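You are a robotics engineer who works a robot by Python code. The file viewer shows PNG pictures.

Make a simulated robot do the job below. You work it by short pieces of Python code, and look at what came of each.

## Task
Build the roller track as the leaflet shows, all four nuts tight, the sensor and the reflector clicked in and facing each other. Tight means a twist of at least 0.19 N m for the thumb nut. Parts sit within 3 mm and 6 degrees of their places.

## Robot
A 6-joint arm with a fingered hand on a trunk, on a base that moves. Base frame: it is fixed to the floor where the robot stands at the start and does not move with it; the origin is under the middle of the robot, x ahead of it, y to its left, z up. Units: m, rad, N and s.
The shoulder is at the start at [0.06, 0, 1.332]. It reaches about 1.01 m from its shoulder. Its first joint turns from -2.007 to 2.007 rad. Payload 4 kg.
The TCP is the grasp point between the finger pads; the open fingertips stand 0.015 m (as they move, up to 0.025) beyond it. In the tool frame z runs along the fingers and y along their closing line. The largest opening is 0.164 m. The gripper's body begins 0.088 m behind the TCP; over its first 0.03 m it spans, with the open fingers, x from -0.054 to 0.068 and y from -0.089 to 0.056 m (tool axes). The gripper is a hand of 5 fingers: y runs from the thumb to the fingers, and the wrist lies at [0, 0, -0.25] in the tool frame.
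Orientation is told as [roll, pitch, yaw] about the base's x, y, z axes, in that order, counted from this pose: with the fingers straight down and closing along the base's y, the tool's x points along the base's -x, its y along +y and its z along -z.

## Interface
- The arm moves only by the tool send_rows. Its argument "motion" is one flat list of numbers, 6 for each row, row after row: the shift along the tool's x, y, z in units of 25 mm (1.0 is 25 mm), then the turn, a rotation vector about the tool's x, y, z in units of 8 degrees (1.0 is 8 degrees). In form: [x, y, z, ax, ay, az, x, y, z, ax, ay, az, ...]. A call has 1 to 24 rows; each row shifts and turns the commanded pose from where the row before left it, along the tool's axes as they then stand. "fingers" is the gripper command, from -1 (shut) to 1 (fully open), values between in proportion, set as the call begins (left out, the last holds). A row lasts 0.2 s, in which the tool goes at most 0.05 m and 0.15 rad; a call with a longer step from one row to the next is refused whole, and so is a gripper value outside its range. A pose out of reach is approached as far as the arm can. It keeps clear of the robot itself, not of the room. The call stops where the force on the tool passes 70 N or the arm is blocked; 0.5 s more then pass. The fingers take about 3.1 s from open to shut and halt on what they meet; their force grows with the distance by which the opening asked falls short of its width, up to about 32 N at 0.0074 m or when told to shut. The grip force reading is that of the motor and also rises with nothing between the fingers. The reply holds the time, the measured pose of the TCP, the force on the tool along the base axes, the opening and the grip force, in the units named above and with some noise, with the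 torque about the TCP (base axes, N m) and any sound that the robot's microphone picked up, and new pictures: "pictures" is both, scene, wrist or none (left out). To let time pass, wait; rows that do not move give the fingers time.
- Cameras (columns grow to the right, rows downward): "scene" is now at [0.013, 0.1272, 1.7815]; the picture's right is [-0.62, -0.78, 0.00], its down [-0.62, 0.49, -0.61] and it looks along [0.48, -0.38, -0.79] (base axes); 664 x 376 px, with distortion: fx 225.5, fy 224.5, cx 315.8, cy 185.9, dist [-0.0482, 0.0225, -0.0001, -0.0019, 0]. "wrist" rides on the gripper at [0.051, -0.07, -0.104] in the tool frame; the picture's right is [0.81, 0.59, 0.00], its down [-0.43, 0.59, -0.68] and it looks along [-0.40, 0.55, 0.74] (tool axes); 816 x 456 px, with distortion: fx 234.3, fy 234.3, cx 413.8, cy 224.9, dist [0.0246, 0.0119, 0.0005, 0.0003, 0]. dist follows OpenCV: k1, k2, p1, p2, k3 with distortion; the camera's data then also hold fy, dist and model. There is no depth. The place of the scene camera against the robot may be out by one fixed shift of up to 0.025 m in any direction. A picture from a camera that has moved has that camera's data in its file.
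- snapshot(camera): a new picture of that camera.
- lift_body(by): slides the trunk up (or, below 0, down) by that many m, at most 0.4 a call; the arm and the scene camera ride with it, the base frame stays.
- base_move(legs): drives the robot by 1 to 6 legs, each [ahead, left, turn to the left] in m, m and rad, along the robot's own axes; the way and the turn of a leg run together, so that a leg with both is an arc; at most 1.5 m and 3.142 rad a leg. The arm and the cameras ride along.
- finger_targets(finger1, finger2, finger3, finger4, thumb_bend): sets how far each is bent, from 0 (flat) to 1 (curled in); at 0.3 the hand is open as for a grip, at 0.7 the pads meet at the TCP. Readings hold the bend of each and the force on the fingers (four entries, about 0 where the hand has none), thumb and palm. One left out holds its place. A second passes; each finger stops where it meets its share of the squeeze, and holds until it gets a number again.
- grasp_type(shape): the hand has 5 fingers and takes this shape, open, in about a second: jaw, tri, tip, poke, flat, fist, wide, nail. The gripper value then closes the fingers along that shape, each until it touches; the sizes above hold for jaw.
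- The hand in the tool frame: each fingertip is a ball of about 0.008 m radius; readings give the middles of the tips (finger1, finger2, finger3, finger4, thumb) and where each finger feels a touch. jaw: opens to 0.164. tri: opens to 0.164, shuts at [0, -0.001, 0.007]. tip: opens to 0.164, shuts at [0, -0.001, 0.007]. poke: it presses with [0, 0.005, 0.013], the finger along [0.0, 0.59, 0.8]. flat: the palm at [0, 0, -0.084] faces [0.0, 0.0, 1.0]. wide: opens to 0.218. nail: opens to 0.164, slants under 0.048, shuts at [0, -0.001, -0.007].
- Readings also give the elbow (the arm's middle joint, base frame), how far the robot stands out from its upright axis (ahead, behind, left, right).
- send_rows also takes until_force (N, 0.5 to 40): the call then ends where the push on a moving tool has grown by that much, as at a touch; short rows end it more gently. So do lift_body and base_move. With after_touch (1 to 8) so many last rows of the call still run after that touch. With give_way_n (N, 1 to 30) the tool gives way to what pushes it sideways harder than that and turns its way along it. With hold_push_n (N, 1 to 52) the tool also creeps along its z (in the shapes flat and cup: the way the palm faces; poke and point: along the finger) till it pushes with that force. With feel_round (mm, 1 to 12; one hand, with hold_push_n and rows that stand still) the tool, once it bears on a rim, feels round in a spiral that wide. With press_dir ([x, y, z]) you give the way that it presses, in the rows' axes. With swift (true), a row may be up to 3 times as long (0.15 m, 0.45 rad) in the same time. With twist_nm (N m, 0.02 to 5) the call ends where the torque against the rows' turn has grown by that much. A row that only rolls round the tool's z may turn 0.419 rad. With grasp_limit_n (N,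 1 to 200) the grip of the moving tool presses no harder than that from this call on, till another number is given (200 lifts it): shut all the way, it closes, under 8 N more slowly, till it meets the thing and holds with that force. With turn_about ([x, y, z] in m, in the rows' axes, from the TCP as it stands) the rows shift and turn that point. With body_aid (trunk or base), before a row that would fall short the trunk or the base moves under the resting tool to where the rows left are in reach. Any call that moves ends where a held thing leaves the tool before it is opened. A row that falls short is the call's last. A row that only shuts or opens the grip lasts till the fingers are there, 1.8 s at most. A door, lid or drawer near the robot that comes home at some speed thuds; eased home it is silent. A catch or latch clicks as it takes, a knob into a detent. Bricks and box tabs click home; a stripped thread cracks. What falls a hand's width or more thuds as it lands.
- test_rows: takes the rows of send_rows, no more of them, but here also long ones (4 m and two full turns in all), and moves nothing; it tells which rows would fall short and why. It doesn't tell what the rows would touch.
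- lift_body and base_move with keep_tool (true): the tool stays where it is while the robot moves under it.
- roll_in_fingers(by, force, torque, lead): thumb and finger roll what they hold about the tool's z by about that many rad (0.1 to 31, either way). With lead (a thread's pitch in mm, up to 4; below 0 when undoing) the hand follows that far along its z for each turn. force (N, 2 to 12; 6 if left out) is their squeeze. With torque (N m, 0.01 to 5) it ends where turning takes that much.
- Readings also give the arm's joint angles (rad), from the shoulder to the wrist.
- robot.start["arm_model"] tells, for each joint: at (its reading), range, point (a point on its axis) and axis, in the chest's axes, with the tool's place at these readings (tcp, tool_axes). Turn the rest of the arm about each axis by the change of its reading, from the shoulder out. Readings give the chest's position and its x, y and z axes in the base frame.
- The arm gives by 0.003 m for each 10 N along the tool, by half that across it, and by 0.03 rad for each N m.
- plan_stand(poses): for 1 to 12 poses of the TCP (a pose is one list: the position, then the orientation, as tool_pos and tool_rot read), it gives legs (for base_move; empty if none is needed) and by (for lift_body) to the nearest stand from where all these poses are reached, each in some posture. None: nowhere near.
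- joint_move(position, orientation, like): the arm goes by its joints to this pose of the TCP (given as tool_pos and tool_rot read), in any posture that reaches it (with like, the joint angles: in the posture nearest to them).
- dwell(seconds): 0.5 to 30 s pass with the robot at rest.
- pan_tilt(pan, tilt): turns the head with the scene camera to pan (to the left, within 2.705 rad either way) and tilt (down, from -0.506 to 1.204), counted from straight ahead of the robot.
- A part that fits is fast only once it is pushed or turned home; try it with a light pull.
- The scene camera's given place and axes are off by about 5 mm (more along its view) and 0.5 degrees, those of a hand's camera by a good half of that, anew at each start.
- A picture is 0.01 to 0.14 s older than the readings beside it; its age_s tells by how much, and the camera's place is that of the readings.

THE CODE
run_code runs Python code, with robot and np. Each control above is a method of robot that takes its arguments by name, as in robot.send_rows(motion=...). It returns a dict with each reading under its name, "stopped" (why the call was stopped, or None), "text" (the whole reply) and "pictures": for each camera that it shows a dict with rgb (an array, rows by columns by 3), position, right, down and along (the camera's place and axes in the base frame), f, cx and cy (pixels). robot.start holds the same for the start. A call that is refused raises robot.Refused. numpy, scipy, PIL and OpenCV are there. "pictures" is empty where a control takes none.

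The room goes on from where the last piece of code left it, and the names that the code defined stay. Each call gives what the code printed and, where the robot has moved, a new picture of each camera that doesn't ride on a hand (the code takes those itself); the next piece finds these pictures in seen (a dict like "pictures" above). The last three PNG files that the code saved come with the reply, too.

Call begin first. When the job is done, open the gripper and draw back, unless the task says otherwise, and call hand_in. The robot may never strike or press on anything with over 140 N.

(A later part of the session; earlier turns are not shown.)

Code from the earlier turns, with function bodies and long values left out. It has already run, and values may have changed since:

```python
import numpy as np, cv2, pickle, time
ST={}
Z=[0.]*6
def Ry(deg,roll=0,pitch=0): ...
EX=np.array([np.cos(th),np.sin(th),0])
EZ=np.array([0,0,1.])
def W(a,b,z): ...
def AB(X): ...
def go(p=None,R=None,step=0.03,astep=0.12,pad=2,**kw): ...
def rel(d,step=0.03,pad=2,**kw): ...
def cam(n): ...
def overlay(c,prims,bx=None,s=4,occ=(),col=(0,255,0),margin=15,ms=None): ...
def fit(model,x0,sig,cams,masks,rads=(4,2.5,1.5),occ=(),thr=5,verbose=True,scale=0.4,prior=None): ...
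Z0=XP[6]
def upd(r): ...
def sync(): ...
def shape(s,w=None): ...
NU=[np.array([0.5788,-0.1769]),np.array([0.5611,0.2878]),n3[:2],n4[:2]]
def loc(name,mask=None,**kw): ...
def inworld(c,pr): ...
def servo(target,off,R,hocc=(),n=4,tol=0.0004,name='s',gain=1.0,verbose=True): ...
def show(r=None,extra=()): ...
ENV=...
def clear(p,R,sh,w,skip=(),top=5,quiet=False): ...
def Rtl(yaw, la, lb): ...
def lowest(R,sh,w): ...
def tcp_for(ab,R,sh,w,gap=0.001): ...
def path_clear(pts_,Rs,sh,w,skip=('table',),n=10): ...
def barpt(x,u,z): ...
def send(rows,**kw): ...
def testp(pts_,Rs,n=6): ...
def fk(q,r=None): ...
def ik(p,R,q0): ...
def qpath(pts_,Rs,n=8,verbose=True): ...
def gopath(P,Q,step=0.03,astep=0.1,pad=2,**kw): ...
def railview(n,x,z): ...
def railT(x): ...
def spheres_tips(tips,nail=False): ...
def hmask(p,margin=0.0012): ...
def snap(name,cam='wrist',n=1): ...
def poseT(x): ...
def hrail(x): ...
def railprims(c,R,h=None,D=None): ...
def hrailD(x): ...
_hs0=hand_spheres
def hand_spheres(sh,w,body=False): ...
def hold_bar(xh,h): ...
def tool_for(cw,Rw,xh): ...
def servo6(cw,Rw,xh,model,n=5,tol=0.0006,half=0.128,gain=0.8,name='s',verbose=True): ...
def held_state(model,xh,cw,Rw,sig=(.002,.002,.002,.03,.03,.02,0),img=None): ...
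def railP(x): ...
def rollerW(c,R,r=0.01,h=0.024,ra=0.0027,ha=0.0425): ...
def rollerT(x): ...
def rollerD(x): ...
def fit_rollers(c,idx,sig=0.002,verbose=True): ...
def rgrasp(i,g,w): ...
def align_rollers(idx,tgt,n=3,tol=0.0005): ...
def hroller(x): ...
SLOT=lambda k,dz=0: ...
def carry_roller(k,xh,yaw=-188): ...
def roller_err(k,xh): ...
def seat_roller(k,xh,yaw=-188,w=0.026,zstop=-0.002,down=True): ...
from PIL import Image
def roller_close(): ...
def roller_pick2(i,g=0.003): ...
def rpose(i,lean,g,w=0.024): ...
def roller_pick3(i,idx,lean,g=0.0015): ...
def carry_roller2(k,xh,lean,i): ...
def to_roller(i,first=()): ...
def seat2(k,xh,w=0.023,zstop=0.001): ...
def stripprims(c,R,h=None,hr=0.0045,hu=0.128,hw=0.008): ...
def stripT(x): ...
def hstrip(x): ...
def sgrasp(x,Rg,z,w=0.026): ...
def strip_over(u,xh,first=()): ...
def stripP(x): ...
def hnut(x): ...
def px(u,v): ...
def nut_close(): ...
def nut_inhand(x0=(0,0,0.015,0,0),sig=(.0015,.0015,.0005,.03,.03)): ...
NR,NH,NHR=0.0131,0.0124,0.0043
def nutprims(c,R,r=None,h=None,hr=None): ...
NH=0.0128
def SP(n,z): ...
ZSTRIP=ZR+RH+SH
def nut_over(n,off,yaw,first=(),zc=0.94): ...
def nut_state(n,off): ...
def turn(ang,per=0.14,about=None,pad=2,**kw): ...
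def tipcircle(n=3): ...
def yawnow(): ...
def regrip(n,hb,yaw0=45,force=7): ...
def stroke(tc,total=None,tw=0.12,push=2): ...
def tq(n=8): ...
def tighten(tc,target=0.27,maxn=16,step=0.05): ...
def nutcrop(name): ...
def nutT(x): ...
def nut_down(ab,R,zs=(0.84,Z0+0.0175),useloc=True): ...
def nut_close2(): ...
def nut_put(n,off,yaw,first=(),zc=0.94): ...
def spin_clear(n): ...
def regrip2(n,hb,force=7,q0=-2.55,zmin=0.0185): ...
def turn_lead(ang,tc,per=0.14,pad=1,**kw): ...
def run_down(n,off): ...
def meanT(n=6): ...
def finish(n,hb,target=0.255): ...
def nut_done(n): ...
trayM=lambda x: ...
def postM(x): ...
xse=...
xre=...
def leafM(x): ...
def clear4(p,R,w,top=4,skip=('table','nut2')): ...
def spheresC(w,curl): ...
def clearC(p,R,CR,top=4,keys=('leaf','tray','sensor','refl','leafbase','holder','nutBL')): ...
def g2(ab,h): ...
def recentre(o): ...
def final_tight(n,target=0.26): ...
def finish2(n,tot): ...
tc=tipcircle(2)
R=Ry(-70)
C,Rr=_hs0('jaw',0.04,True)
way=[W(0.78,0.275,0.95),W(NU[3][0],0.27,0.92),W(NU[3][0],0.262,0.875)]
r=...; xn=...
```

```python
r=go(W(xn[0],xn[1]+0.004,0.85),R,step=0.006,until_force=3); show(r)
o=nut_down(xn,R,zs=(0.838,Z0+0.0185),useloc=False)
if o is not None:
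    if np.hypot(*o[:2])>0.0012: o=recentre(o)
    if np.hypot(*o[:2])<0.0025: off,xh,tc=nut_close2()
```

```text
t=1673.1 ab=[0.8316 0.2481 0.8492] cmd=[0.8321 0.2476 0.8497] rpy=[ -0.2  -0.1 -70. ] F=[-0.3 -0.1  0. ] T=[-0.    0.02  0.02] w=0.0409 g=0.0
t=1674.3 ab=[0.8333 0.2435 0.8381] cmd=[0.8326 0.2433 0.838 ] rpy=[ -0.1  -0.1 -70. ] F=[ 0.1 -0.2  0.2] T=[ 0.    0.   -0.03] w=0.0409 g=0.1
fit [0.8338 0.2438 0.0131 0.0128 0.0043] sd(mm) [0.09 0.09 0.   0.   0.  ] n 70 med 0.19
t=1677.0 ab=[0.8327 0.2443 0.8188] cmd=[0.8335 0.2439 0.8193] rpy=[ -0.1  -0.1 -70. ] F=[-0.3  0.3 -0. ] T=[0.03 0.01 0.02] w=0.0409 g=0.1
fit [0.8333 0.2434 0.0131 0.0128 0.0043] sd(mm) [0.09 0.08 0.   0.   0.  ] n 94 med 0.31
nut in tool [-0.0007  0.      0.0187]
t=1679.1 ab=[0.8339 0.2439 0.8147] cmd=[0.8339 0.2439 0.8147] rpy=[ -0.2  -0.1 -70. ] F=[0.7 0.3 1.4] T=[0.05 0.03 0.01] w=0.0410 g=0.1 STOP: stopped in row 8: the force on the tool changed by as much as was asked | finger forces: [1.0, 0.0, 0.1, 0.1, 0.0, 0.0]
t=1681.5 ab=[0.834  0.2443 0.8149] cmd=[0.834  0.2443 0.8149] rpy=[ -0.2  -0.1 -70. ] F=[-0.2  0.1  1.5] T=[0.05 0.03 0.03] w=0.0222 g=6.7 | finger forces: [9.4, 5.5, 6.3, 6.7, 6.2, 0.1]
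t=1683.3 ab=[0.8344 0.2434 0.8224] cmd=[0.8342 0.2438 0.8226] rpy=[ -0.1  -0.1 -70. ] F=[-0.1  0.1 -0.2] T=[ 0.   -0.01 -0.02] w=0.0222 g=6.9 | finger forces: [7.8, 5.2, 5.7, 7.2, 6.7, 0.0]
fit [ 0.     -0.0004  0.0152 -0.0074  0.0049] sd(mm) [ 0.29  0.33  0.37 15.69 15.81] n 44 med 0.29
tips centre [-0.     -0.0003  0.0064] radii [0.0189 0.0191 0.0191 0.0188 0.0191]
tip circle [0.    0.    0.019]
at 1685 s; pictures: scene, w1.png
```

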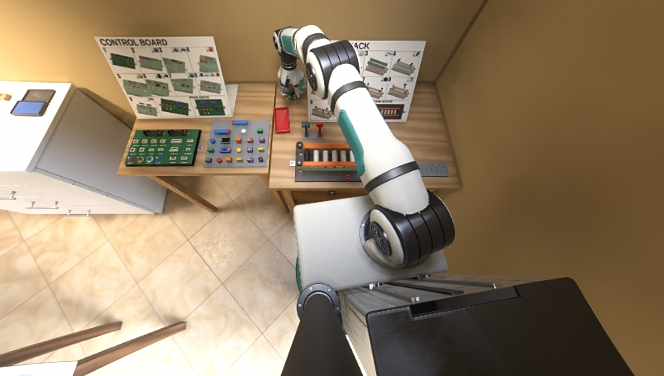

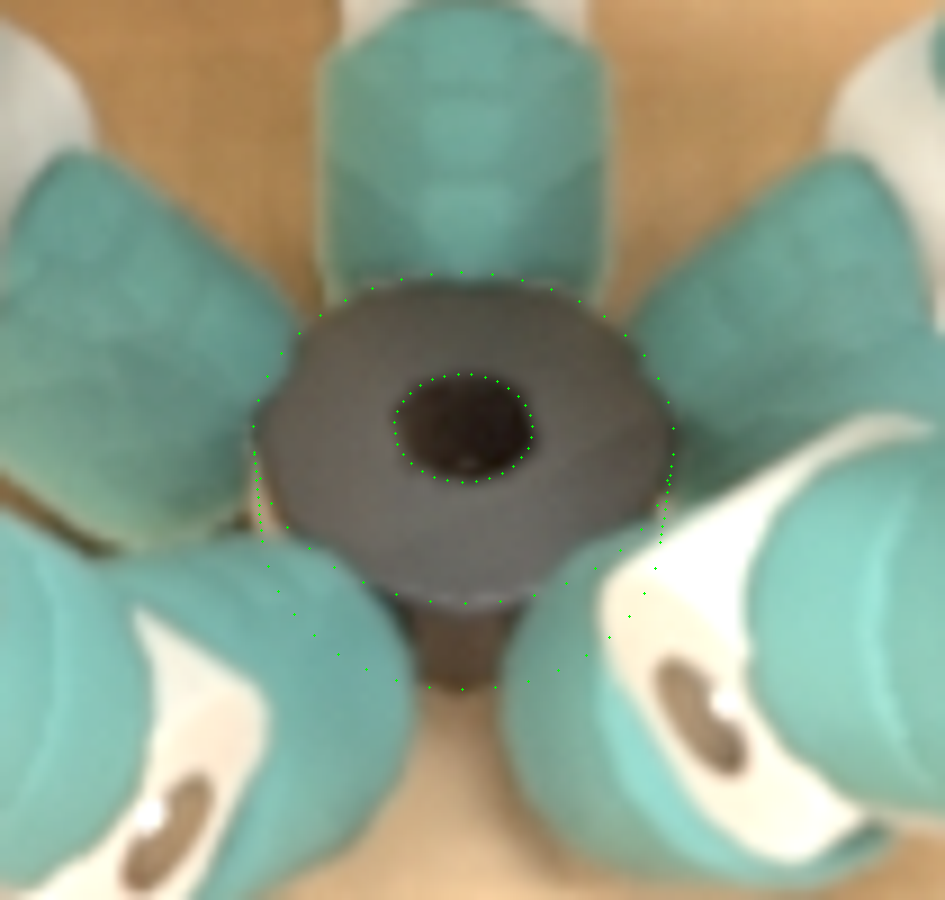

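```python
ENV.pop('nut3')
way=[W(0.833,0.252,0.845),W(0.83,0.275,0.89),W(0.77,0.28,0.945),W(0.65,0.28,0.955)]
if qpath(way,[R]*4) and path_clear(way,[R]*4,'now',0)>0.012:
    r=gopath(way,[R]*4,step=0.015); show(r,['finger forces'])
    d=np.array([-0.0027-0.1034,-0.0387+0.0539])
    r=upd(robot.base_move(legs=[[float(d[0]),float(d[1]),0.0]])); sync(); show(r,['robot x, y, heading','finger forces'])
    nm=[]
    for j,(a,b,yaw) in enumerate([(0.49,0.14,-62),(0.47,0.02,-30)]):
        if not(qpath([W(a,b,0.945)],[Ry(yaw)]) and path_clear([W(a,b,0.945)],[Ry(yaw)],'now',0)>0.015): break
        r=go(W(a,b,0.945),Ry(yaw),step=0.02); snap('f%d'%j,n=2); loc('f%d'%j,occ=inworld(cam('f%d'%j),hnut([*off,0,0]))); nm.append('f%d'%j)
        print('reading-vision',AB(ST['p']-cam('f%d'%j)['TP'])*1000)
```

```text
q end [-0.43  0.66  1.65  0.    0.83  0.08] min|q6| 0.83 max|q5| 0.00 margin 0.29 err 0.0000
path [('leaf', 20.9), ('wallB', 32.1), ('leafbase', 39.7), ('tray', 39.9), ('sensor', 81.7)]
t=1689.7 ab=[0.6485 0.2823 0.9573] cmd=[0.6493 0.2812 0.9561] rpy=[ -0.1  -0.1 -70. ] F=[-0.2 -0.  -0. ] T=[0.01 0.02 0.02] w=0.0227 g=7.4 | finger forces: [8.0, 4.3, 5.7, 7.4, 7.6, 0.0]
t=1691.3 ab=[0.5426 0.2807 0.9568] cmd=[0.5426 0.2807 0.9568] rpy=[ -0.1  -0.1 -70. ] F=[ 0.6 -0.3 -0.1] T=[-0.02  0.01 -0.02] w=0.0227 g=7.1 | finger forces: [8.4, 4.4, 5.3, 7.2, 7.6, 0.0] | robot x, y, heading: [0.0008, -0.0444, 0.004]
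q end [-0.23  0.45  2.05  0.    0.64 -0.25] min|q6| 0.64 max|q5| 0.00 margin 0.51 err 0.0000
path [('nutBL', 50.6), ('nutFL', 51.2), ('plate', 56.4), ('stripF', 59.7), ('stripB', 62.5)]
loc f0 TP [0.4888 0.1415 0.9441] -cmd [-0.   0.7 -0.7] rot [-4.1 -0.  -0.7] sd [0.1  0.11 0.14 0.87 0.86 0.37] n 894 med 0.32
reading-vision [-0.9441 -0.0668  0.5441]
q end [ 0.02  0.35  2.22  0.    0.57 -1.06] min|q6| 0.57 max|q5| 0.01 margin 0.35 err 0.0000
path [('stripF', 58.7), ('stripB', 62.6), ('nutFL', 64.9), ('slot1', 66.6), ('slot3', 67.4)]
loc f1 TP [0.4696 0.018  0.9439] -cmd [-0.3 -1.4 -0.9] rot [ 1.2  2.4 -0.3] sd [0.16 0.16 0.29 1.21 1.18 0.73] n 390 med 0.29
reading-vision [ 0.0967 -0.4486  0.3041]
at 1695 s; pictures: scene
```

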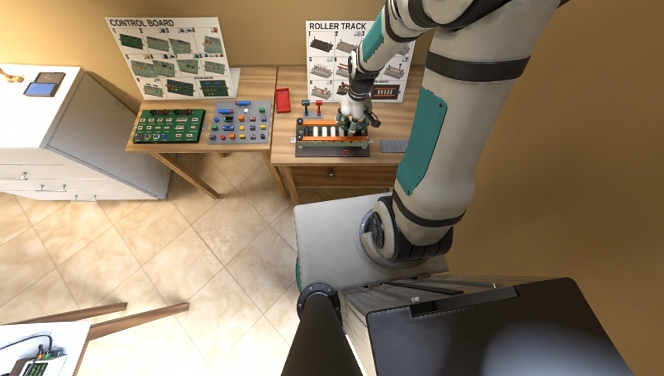

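```python
tc=tipcircle(4); xh=nut_inhand((*off,0,0),(.001,.001,.0004,.02,.02)); off=np.r_[(xh[:2]+tc[:2])/2,0.0152]; print(off)
e=nut_put('FR',off,20)
if e is not None and e[2]<0.0075:
    spin_clear('FR'); tot=run_down('FR',off); print(tot)
```

```text
fit [-0.0002  0.      0.0152  0.0183 -0.0024] sd(mm) [ 0.26  0.33  0.35 15.55 14.83] n 46 med 0.37
tips centre [-0.0005  0.0001  0.0062] radii [0.019  0.0177 0.0191 0.0184 0.0178]
[-0.0002  0.0001  0.0152]
q end [ 0.21  0.44  2.24  0.    0.46 -2.12] min|q6| 0.46 max|q5| 0.00 margin 0.32 err 0.0000
path [('plate', 6.5), ('stripF', 15.7), ('railF', 24.7), ('slot6', 29.5), ('nutBR', 29.5)]
t=1699.8 ab=[ 0.4607 -0.0525  0.9032] cmd=[ 0.4613 -0.0535  0.9033] rpy=[ 0.2 -0.5 20. ] F=[-0.   0.2 -0.2] T=[-0.04 -0.01 -0.01] w=0.0227 g=7.1 | finger forces: [7.7, 4.9, 5.6, 7.1, 7.1, 0.0] | joints allow a turn about the tool's z of: [5.061, -0.873]
 ends err mm [-0.2 -1.  -4.1] [-0.1 -1.  -4.2] rot mrad [-5.6  5.5 -2.2]
 ends err mm [-1.  -0.6 -1.4] [-0.9 -0.7 -1.4] rot mrad [-4.9 -4.5 -1.6]
 ends err mm [-0.8 -0.4  0.1] [-0.8 -0.5  0.1] rot mrad [ 5.2  3.1 -2.1]
 servo err mm [-0.78 -0.45 -0.91] rot mrad [ 5.2  3.  -2.1] reading-vision [-0.8  0.2 -0.7]
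 servo err mm [-0.45  0.93 -0.1 ] rot mrad [ 4.5  3.8 -1.8] reading-vision [-1.1  0.3  0.4]
 servo err mm [-0.31  0.29 -0.39] rot mrad [ 4.8  3.8 -1.5] reading-vision [-0.8  0.5 -0.3]
t=1705.1 ab=[ 0.4604 -0.0543  0.896 ] cmd=[ 0.4604 -0.0543  0.896 ] rpy=[-0.3 -0.1 20. ] F=[ 0.7  0.6 -0.2] T=[0.04 0.01 0.  ] w=0.0225 g=7.0 STOP: stopped in row 6: the force on the tool changed by as much as was asked | finger forces: [8.0, 5.1, 5.8, 7.2, 7.0, 0.0]
 nut bottom rel. strip top mm [ 0.47  0.24 10.23] tilt mrad [-3.5  4.5] reading z 10.27
at 1705 s; pictures: scene, w1.png
```

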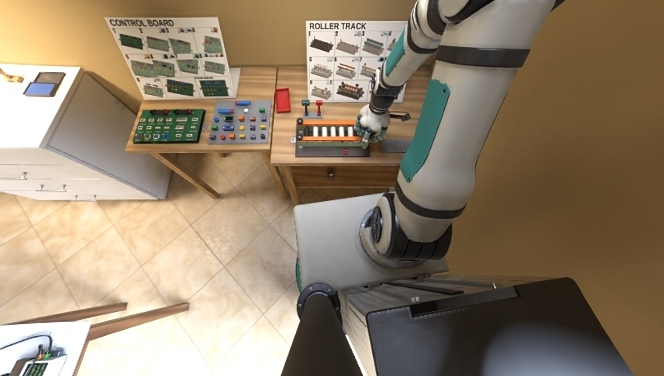

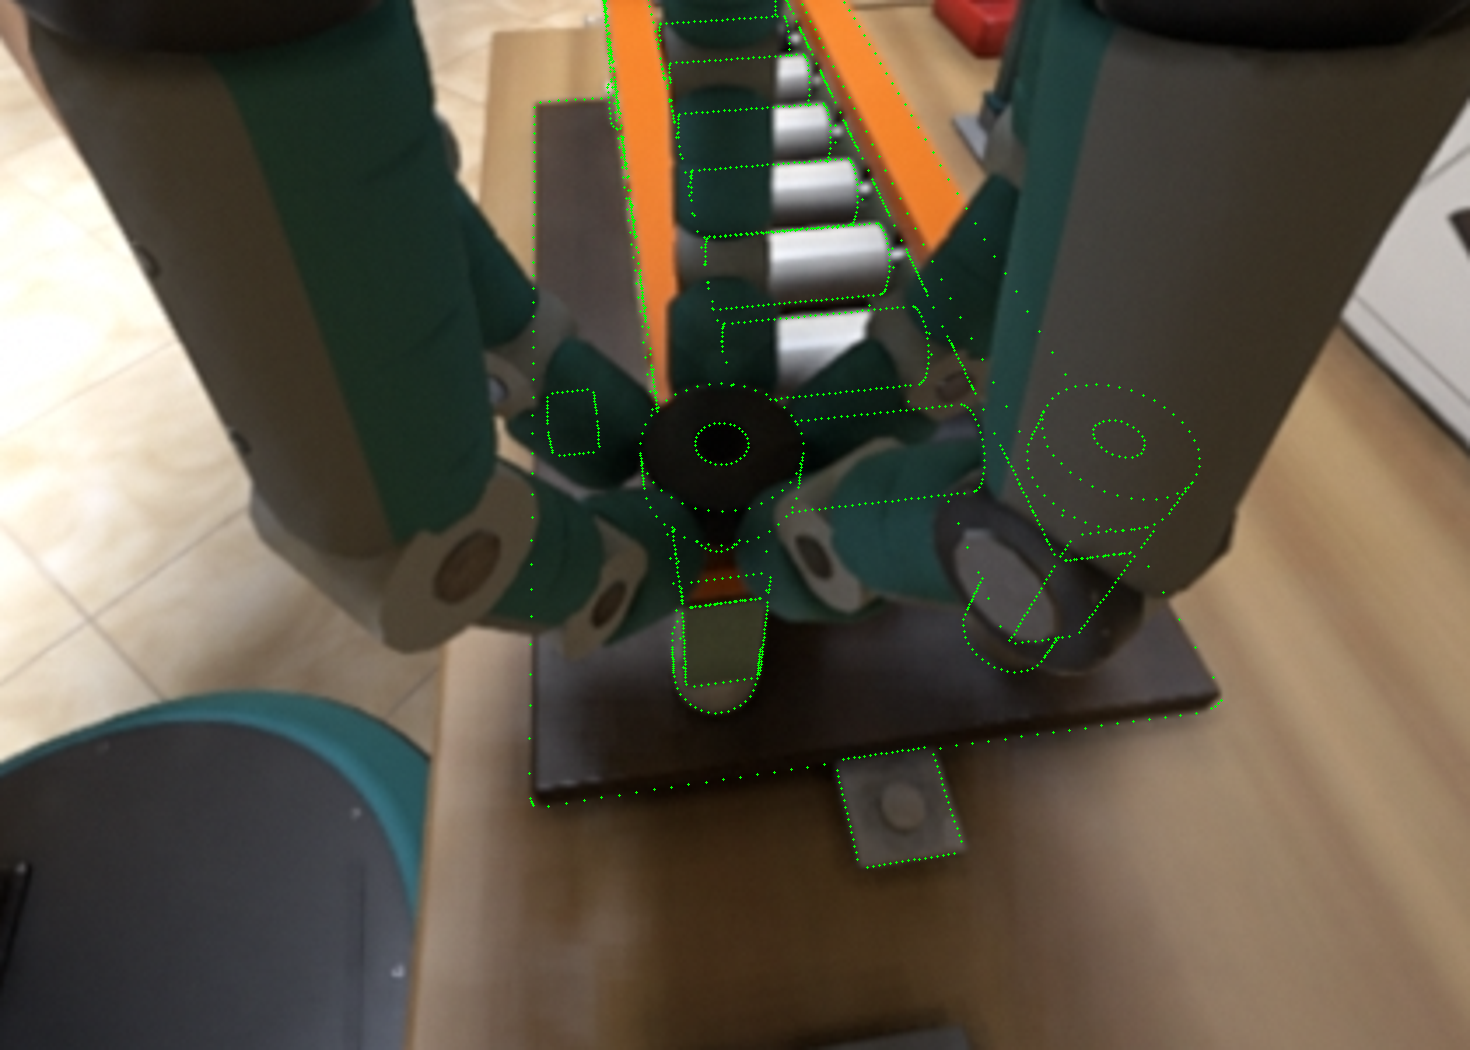

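```python
print(meanT(4))
r=rel(EZ*-0.006,step=0.0006,until_force=3,pad=3); show(r,['finger forces'])
e,c=nut_state('FR',off); print(meanT(4))
```

```text
(np.float64(0.004999999999999999), array([ 0.0284,  1.5945, -0.725 ]), [])
t=1708.3 ab=[ 0.4613 -0.0533  0.8944] cmd=[ 0.4613 -0.0533  0.8944] rpy=[-0.3 -0.2 20. ] F=[ 1.8  1.9 -0.4] T=[ 0.03 -0.04  0.01] w=0.0221 g=7.2 STOP: stopped in row 7: the force on the tool changed by as much as was asked | finger forces: [7.4, 4.6, 6.9, 7.5, 7.1, 0.1]
 nut bottom rel. strip top mm [-0.15  0.14  8.7 ] tilt mrad [-5.1  4. ] reading z 8.67
(np.float64(-0.005), array([ 1.5432,  2.3123, -0.7   ]), [])
at 1709 s; pictures: scene
```

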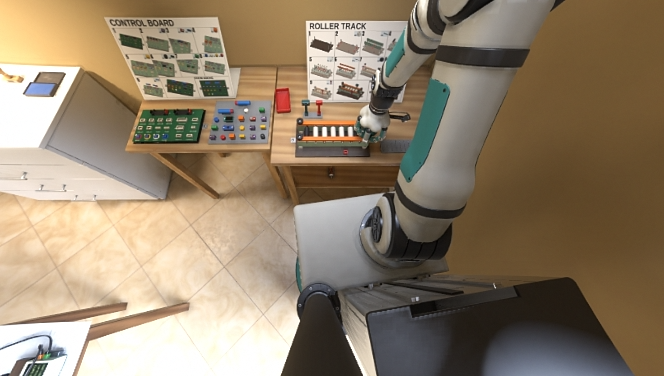

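```python
r=rel(W(0.0003,0.0005,0),step=0.001,pad=2); print(meanT(3))
for i in range(3):
    r=rel(EZ*-0.004,step=0.0006,until_force=3,pad=3); show(r,['finger forces'])
    e,c=nut_state('FR',off); T,F,_=meanT(3); print(F)
    if e[2]<0.0073: break
    if np.hypot(*F[:2])>1: rel(W(*(F[:2]/np.hypot(*F[:2])*0.0005),0),step=0.001,pad=2)
```

```text
(np.float64(0.013333333333333334), array([ 0.9492,  2.8263, -0.5   ]), [])
t=1712.7 ab=[ 0.4608 -0.0528  0.8918] cmd=[ 0.4608 -0.0528  0.8918] rpy=[-0.3 -0.1 20. ] F=[ 1.5  3.1 -0.1] T=[ 0.01 -0.02 -0.02] w=0.0236 g=6.7 STOP: stopped in row 5: the force on the tool changed by as much as was asked | finger forces: [7.0, 4.6, 6.6, 7.6, 6.2, 0.0]
 nut bottom rel. strip top mm [0.32 0.97 6.2 ] tilt mrad [-3.8  4.8] reading z 6.07
[1.4954 2.5328 0.1333]
at 1714 s; pictures: scene
```

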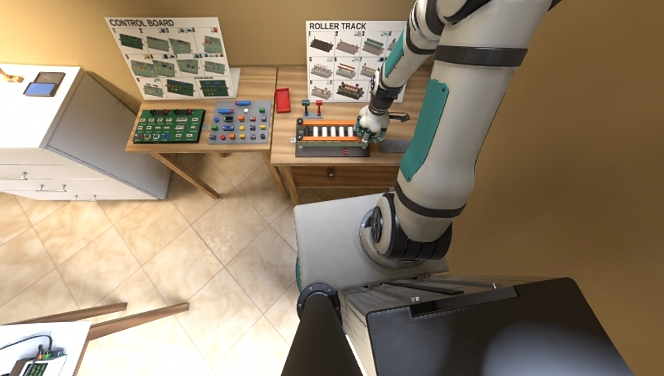

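```python
for i in range(3):
    T,F,_=meanT(3); print(F)
    if np.hypot(*F[:2])<1.2: break
    rel(W(*(F[:2]/np.hypot(*F[:2])*0.0005),0),step=0.001,pad=2)
tc=tipcircle(4); print(tc); off=np.r_[tc[:2],0.0152]
e,c=nut_state('FR',off)
spin_clear('FR'); tot=run_down('FR',off); print(tot)
```

```text
[ 0.5433  2.6009 -0.0667]
[ 1.2128  2.6277 -0.4   ]
[ 0.3588 -1.8346 -0.6667]
[ 0.     -0.0006  0.0186]
 nut bottom rel. strip top mm [0.29 0.73 6.39] tilt mrad [-5.3  5.3] reading z 6.37
[('railF', 9.8), ('slot6', 11.4), ('nutBR', 12.5), ('slot5', 25.9), ('railB', 32.2)]
t=1724.0 ab=[ 0.4619 -0.0538  0.8918] cmd=[ 0.4619 -0.0538  0.8918] rpy=[   0.     0.  -115.2] F=[-0.8 -2.1  1.8] T=[-0.01 -0.02  0.04] w=0.0235 g=7.1
t=1727.9 ab=[ 0.4617 -0.0536  0.8922] cmd=[ 0.4617 -0.0536  0.8922] rpy=[  0.1   0.2 109.7] F=[-0.3 -0.  -0.2] T=[0.02 0.01 0.08] w=0.0238 g=7.0
 turned 4.72 rad
t=1729.5 ab=[ 0.462  -0.0534  0.8924] cmd=[ 0.462  -0.0534  0.8924] rpy=[  0.1   0.2 109.9] F=[-1.9 -3.2 -1.1] T=[-0.02 -0.    0.02] w=0.0238 g=7.4 STOP: stopped in row 6: the force on the tool changed by as much as was asked
held True
 nut h 6.44 tcp-stud [ 0.4 -0.  -0.1] circle [-0.4  0.8 18.1] ff [5.4, 6.7, 5.7, 6.9, 7.2, 0.0]
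t=1745.5 ab=[ 0.46   -0.0534  0.8917] cmd=[ 0.46   -0.0534  0.8917] rpy=[  0.2  -0.2 -97.6] F=[-0.2  0.1  3.1] T=[-0.02 -0.04  0.03] w=0.0232 g=6.8
t=1749.6 ab=[ 0.4626 -0.0526  0.8911] cmd=[ 0.4626 -0.0526  0.8911] rpy=[  0.1  -0.1 118.9] F=[3.1 1.4 2.2] T=[ 0.03 -0.02  0.04] w=0.0231 g=6.7
 turned 5.01 rad
 nut h 5.35 tcp-stud [ 0.2 -0.6 -0.1] circle [-0.8  0.7 18.9] ff [5.1, 6.7, 7.0, 7.2, 7.6, 0.0]
t=1764.9 ab=[ 0.4599 -0.0526  0.8916] cmd=[ 0.4599 -0.0526  0.8916] rpy=[ -0.4  -0.1 -98.4] F=[0.5 1.3 2.2] T=[ 0.01 -0.02  0.05] w=0.0193 g=6.5
t=1768.9 ab=[ 0.4634 -0.0547  0.8919] cmd=[ 0.4634 -0.0547  0.8919] rpy=[  0.4   0.1 118.1] F=[3.3 1.  2.9] T=[ 0.01 -0.01  0.01] w=0.0191 g=7.0
 turned 5.02 rad
 nut h 4.30 tcp-stud [ 0.2 -0.2  0.1] circle [-0.8  0.7 18.6] ff [7.1, 5.9, 8.0, 6.9, 7.2, 0.1]
t=1783.1 ab=[ 0.4612 -0.0531  0.889 ] cmd=[ 0.4612 -0.0531  0.889 ] rpy=[ -0.2   0.2 -97.7] F=[1.  1.  2.5] T=[-0.03 -0.    0.01] w=0.0194 g=7.4
t=1787.3 ab=[ 0.4637 -0.0532  0.89  ] cmd=[ 0.4637 -0.0532  0.89  ] rpy=[  0.1  -0.2 119. ] F=[1.4 2.8 2.2] T=[ 0.03 -0.02  0.  ] w=0.0189 g=7.3
 turned 5.01 rad
19.755
at 1787 s; pictures: scene
```

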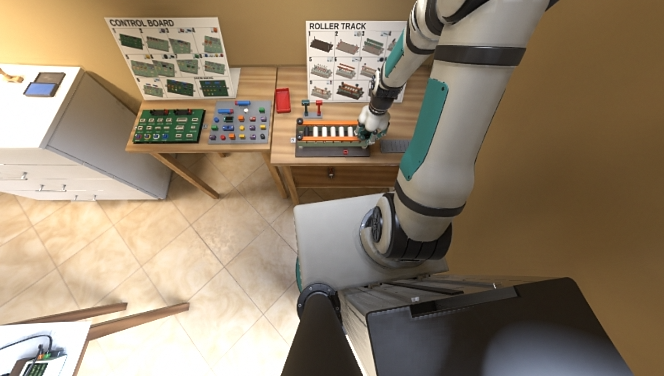

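```python
o=regrip2('FR',0.0029,force=9,zmin=0.0195)
ang=3.4
for part in (ang/2,ang/2):
    r=turn_lead(part,o[1],twist_nm=0.1); show(r)
    if r['stopped']: break
T=final_tight('FR',target=0.268); print(meanT(10))
```

```text
nut h 3.43 tcp-stud [0.6 0.3 0. ] circle [-0.3 -0.2 18.7] ff [7.2, 8.2, 8.4, 7.5, 8.8, 0.0]
t=1802.2 ab=[ 0.4608 -0.0538  0.8896] cmd=[ 0.4608 -0.0538  0.8896] rpy=[ -0.2   0.1 -53.2] F=[ 2.6  1.7 -0.1] T=[-0.01 -0.02  0.04] w=0.0218 g=9.3
t=1805.0 ab=[ 0.4611 -0.0547  0.8902] cmd=[ 0.4611 -0.0547  0.8902] rpy=[   0.1   -0.1 -150.4] F=[ 2.2  2.7 -0.6] T=[ 0.07 -0.02 -0.01] w=0.0212 g=8.9
 nut h 2.76 tcp-stud [0.9 0.3 0.6] circle [-0.4  0.5 17.9] ff [11.9, 12.8, 12.2, 11.8, 11.0, 0.1]
  dq 0.00 T -0.040 F [-0.8  0.7  0.1] z 0.8882 [] max touch z 6.8 g 12.2
  dq 0.58 T 0.028 F [ 0.9  3.4 -1.4] z 0.8892 [] max touch z 6.5 g 18.7
  dq 1.20 T 0.048 F [-2.2  1.8  0.1] z 0.8892 [] max touch z 6.9 g 18.2
  dq 1.80 T 0.095 F [-1.9  4.4 -1.8] z 0.8904 [] max touch z 7.7 g 17.7
  dq 2.39 T 0.168 F [ 0.7  5.1 -3.2] z 0.8902 [] max touch z 7.0 g 18.2
  dq 2.78 T 0.244 F [-1.1  5.  -3.1] z 0.8898 [] max touch z 6.5 g 17.4
  dq 2.88 T 0.281 F [-1.8  7.4 -2.2] z 0.8898 [] max touch z 6.8 g 17.9
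(np.float64(0.253), array([-2.2471,  7.5104, -2.21  ]), [])
at 1859 s; pictures: scene
```

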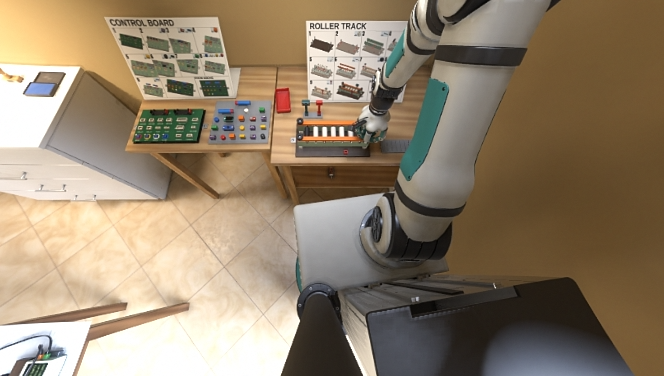

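```python
def recheck(n,target=0.275,extra=0.45):
    o=regrip2(n,0.001,force=18,zmin=0.0188,q0=min(ST['r']['joint angles'][6],0.5))
    if not o: return None
    send([Z]*4); tc=tipcircle(3); q0=ST['r']['joint angles'][6]
    for st in (0.10,0.06,0.06,0.06,0.06,0.06,0.06):
        r=turn_lead(st,tc,per=0.03,pad=2)
        T,F,snd=meanT(8); print('  dq %.2f T %.3f F %s z %.4f'%(ST['r']['joint angles'][6]-q0,T,np.round(F,1),ST['p'][2]),snd,'max touch z %.1f'%(1000*max(t[2] for t in ST['r']['touch'] if t)),'g',ST['r']['grip_force'])
        if T>=target or snd or any('sound' in k for k in r): break
    return T
T=recheck('FR')
```

```text
nut h 1.60 tcp-stud [ 0.1 -0.2  0.1] circle [ 1.2 -0.7 17.4] ff [16.7, 15.4, 13.5, 17.9, 15.5, 0.0]
  dq 0.09 T 0.121 F [-3.3  0.5 -0. ] z 0.8882 [] max touch z 6.1 g 18.2
  dq 0.14 T 0.270 F [-3.   1.1  0.1] z 0.8878 [] max touch z 6.1 g 18.1
  dq 0.20 T 0.306 F [-1.4  1.7  0.3] z 0.8876 [] max touch z 6.8 g 18.0
at 1879 s; pictures: scene
```

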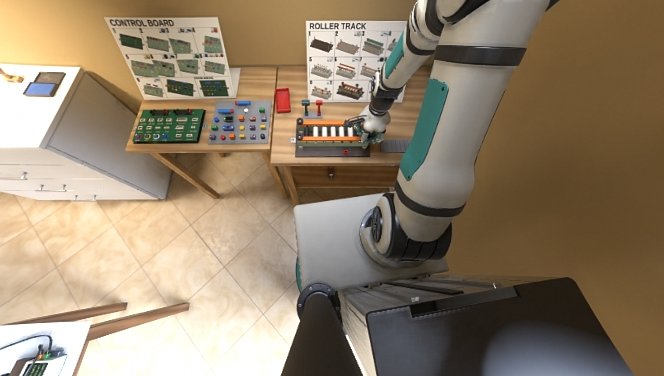

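```python
nut_done('FR')
for n in ('BR','BL','FL'):
    R=Ry(-62); p0=ST['cp'].copy()
    way=[np.r_[p0[:2],0.94],SP(n,0.94),SP(n,ZSTRIP+0.03),SP(n,ZSTRIP+0.02)]
    if not(qpath(way,[R]*4) and path_clear(way,[R]*4,'jaw',0.04,skip=['table','plate','stripB','stripF'])>0.003): break
    r=gopath(way[:3],[R]*3,step=0.02,astep=0.12)
    c=servo(SP(n,ZSTRIP+0.03),np.zeros(3),R,(),n=2,tol=0.001,gain=0.8,verbose=False)
    r=go(way[3],R,step=0.002,until_force=3); show(r)
    if r['stopped']: break
    print(n); T=recheck(n)
    nut_done(n)
```

```text
t=1882.7 ab=[ 0.4641 -0.0582  0.9442] cmd=[ 0.4628 -0.0568  0.9434] rpy=[   0.5    0.  -133.6] F=[-0.3  0.4  0.4] T=[-0.02  0.05 -0.02] w=0.0409 g=0.0
loc s TP [ 0.464  -0.0564  0.9447] -cmd [1.2 0.4 1.3] rot [-0.7 -0.7 -2.7] sd [0.15 0.15 0.23 1.41 1.23 1.12] n 404 med 0.3
fit [0.0008 0.0003 0.0002] sd(mm) [0.41 0.1  0.17] n 80 med 0.28
q end [ 0.19  0.59  2.    0.    0.55 -0.67] min|q6| 0.55 max|q5| 0.01 margin 0.32 err 0.0000
path [('nutBR', 6.9), ('railB', 14.0), ('slot6', 14.7), ('nutFR', 27.0), ('slot5', 33.1)]
t=1889.6 ab=[ 0.5329 -0.0533  0.8912] cmd=[ 0.5337 -0.0534  0.8905] rpy=[ -0.1   0.5 -62.2] F=[-0.2 -0.3 -0.2] T=[-0.01 -0.    0.  ] w=0.0409 g=0.0
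BR
 nut h 1.89 tcp-stud [0.7 0.4 0.3] circle [-0.2 -0.1 17.8] ff [11.2, 11.1, 10.7, 12.4, 12.6, 0.1]
  dq 0.10 T 0.205 F [-0.1 -1.5 -0.1] z 0.8882 [] max touch z 6.2 g 17.5
  dq 0.16 T 0.290 F [ 0.3 -1.5  0. ] z 0.8883 [] max touch z 6.4 g 18.0
t=1909.5 ab=[ 0.5333 -0.0525  0.9431] cmd=[ 0.5339 -0.0531  0.9431] rpy=[ -0.1  -0.2 -71.3] F=[-0.3 -0.1  0.3] T=[ 0.01  0.01 -0.01] w=0.0390 g=0.1
loc s TP [ 0.5333 -0.053   0.9439] -cmd [-0.5  0.2  0.8] rot [-0.9 -2.3 -4.5] sd [0.11 0.08 0.15 0.81 1.05 0.45] n 861 med 0.25
fit [0.0016 0.0001 0.0003] sd(mm) [0.41 0.18 0.11] n 69 med 0.23
q end [-0.32  0.69  1.81  0.    0.64 -0.17] min|q6| 0.64 max|q5| 0.00 margin 0.55 err 0.0000
path [('nutBL', 6.9), ('railB', 14.0), ('slot0', 15.2), ('nutFL', 26.7), ('sensor', 32.7)]
t=1915.2 ab=[0.5335 0.2006 0.8904] cmd=[0.5328 0.2026 0.8905] rpy=[ -0.1   0.1 -62.1] F=[-0.1  0.3 -0.1] T=[ 0.02 -0.02  0.02] w=0.0390 g=0.1
BL
 nut h 1.11 tcp-stud [-0.4 -0.4 -0.4] circle [ 0.5  0.8 17.8] ff [16.1, 16.3, 16.8, 15.1, 15.3, 0.1]
  dq 0.10 T 0.208 F [-2. -4. -2.] z 0.8888 [] max touch z 6.3 g 17.9
  dq 0.15 T 0.333 F [-1.3 -3.8 -0.2] z 0.8889 [] max touch z 7.0 g 18.4
t=1935.7 ab=[0.5346 0.2034 0.945 ] cmd=[0.5336 0.2027 0.9444] rpy=[ -0.1   0.3 -71.2] F=[ 0.1 -0.1 -0. ] T=[-0.01 -0.   -0.01] w=0.0397 g=0.1
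loc s TP [0.5341 0.2044 0.9433] -cmd [ 0.5  1.7 -1.1] rot [-1.8 -1.5 -3.8] sd [0.1  0.07 0.15 0.7  1.02 0.35] n 1049 med 0.38
fit [0.0012 0.0001 0.0001] sd(mm) [0.41 0.18 0.1 ] n 74 med 0.28
q end [-0.38  0.57  2.04  0.    0.53 -0.1 ] min|q6| 0.53 max|q5| 0.01 margin 0.52 err 0.0000
path [('nutFL', 6.9), ('railF', 14.0), ('slot0', 14.2), ('nutBL', 14.3), ('slot1', 27.6)]
t=1940.6 ab=[0.46   0.2013 0.8916] cmd=[0.4607 0.2024 0.8906] rpy=[  0.1   0.1 -61.9] F=[-0.2  0.1  0.2] T=[ 0.02 -0.01  0.01] w=0.0397 g=0.2
FL
 nut h 1.92 tcp-stud [ 0.2 -0.  -0.4] circle [ 0.9  0.1 17.9] ff [17.8, 16.1, 17.5, 16.6, 15.8, 0.0]
  dq 0.11 T 0.204 F [ 1.8 -4.5  0.3] z 0.8891 [] max touch z 6.5 g 17.9
  dq 0.16 T 0.306 F [ 3.4 -4.5  0. ] z 0.8888 [] max touch z 6.5 g 18.1
t=1959.5 ab=[0.4604 0.2046 0.9434] cmd=[0.4606 0.2038 0.9436] rpy=[ -0.1  -0.1 -71. ] F=[-0.6  0.2  0.1] T=[-0.02 -0.01  0.01] w=0.0397 g=0.1
loc s TP [0.4594 0.2035 0.9419] -cmd [-1.2 -0.3 -1.7] rot [-1.4  0.5 -3.6] sd [0.17 0.12 0.2  0.88 1.03 0.55] n 739 med 0.36
fit [0.0014 0.     0.0001] sd(mm) [0.45 0.19 0.12] n 64 med 0.31
at 1960 s; pictures: scene, w1.png
```

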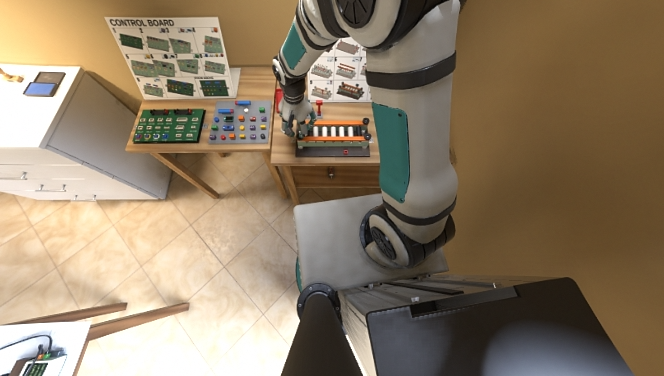

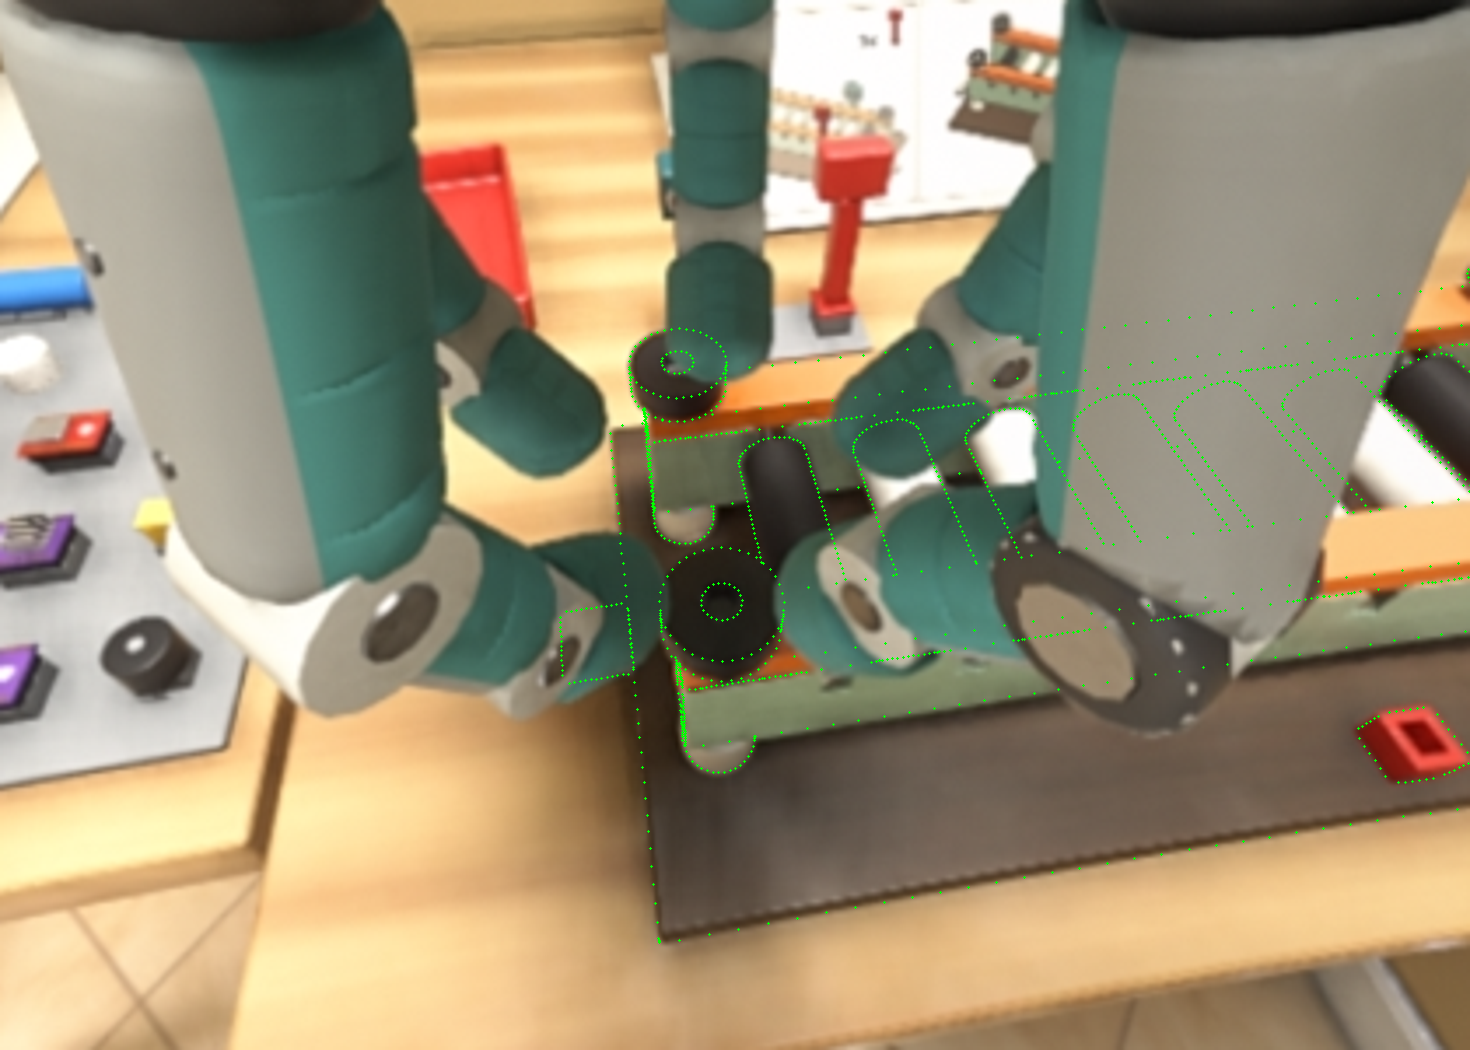

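```python
r=go(W(0.52,0.19,0.96),Ry(-62),step=0.02); shape('wide')
names=[]
for j,(a,b,z,yaw) in enumerate([(0.575,0.156,0.925,-62),(0.63,0.19,0.955,-150),(0.655,0.20,0.965,-200)]):
    way=[W(a,b,z)]
    if not qpath(way,[Ry(yaw)]) or path_clear(way,[Ry(yaw)],'wide',0.218)<0.012: continue
    r=go(W(a,b,z),Ry(yaw),step=0.02); p=snap('m%d'%j,n=4); c=loc('m%d'%j); names.append('m%d'%j)
    overlay(c,postM(xse)+postM(xre),s=9,margin=25).save(['w.png','w1.png','w2.png'][j])
```

```text
q end [-0.2   0.66  1.75  0.    0.73 -0.28] min|q6| 0.73 max|q5| 0.00 margin 0.68 err 0.0000
path [('nutFL', 45.8), ('plate', 53.9), ('leaf', 54.5), ('stripF', 58.3), ('nutBL', 60.3)]
loc m0 TP [0.5742 0.1558 0.9262] -cmd [-0.7  0.   0.8] rot [ 1.5 -4.5 -2.7] sd [0.09 0.1  0.15 0.97 1.16 0.55] n 629 med 0.43
q end [-0.22  0.75  1.5   0.    0.9   1.28] min|q6| 0.75 max|q5| 0.00 margin 0.52 err 0.0000
path [('leaf', 24.4), ('nutFL', 60.1), ('nutBL', 60.7), ('stripF', 61.2), ('plate', 67.5)]
loc m1 TP [0.6308 0.1892 0.9547] -cmd [ 0.3  0.1 -0.7] rot [1.8 0.9 0. ] sd [0.15 0.14 0.22 0.8  1.03 0.56] n 1008 med 0.3
q end [-0.23  0.8   1.37  0.    0.97  2.15] min|q6| 0.91 max|q5| 0.01 margin 0.45 err 0.0000
path [('leaf', 24.7), ('prop', 56.8), ('nutBL', 77.2), ('refl', 80.8), ('plate', 82.9)]
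loc m2 TP [0.6548 0.2008 0.9661] -cmd [0.1 0.7 0.7] rot [-4.  -5.1  0.3] sd [0.23 0.21 0.28 0.83 1.13 0.81] n 1138 med 0.26
at 1969 s; pictures: scene, w.png, w1.png, w2.png
```

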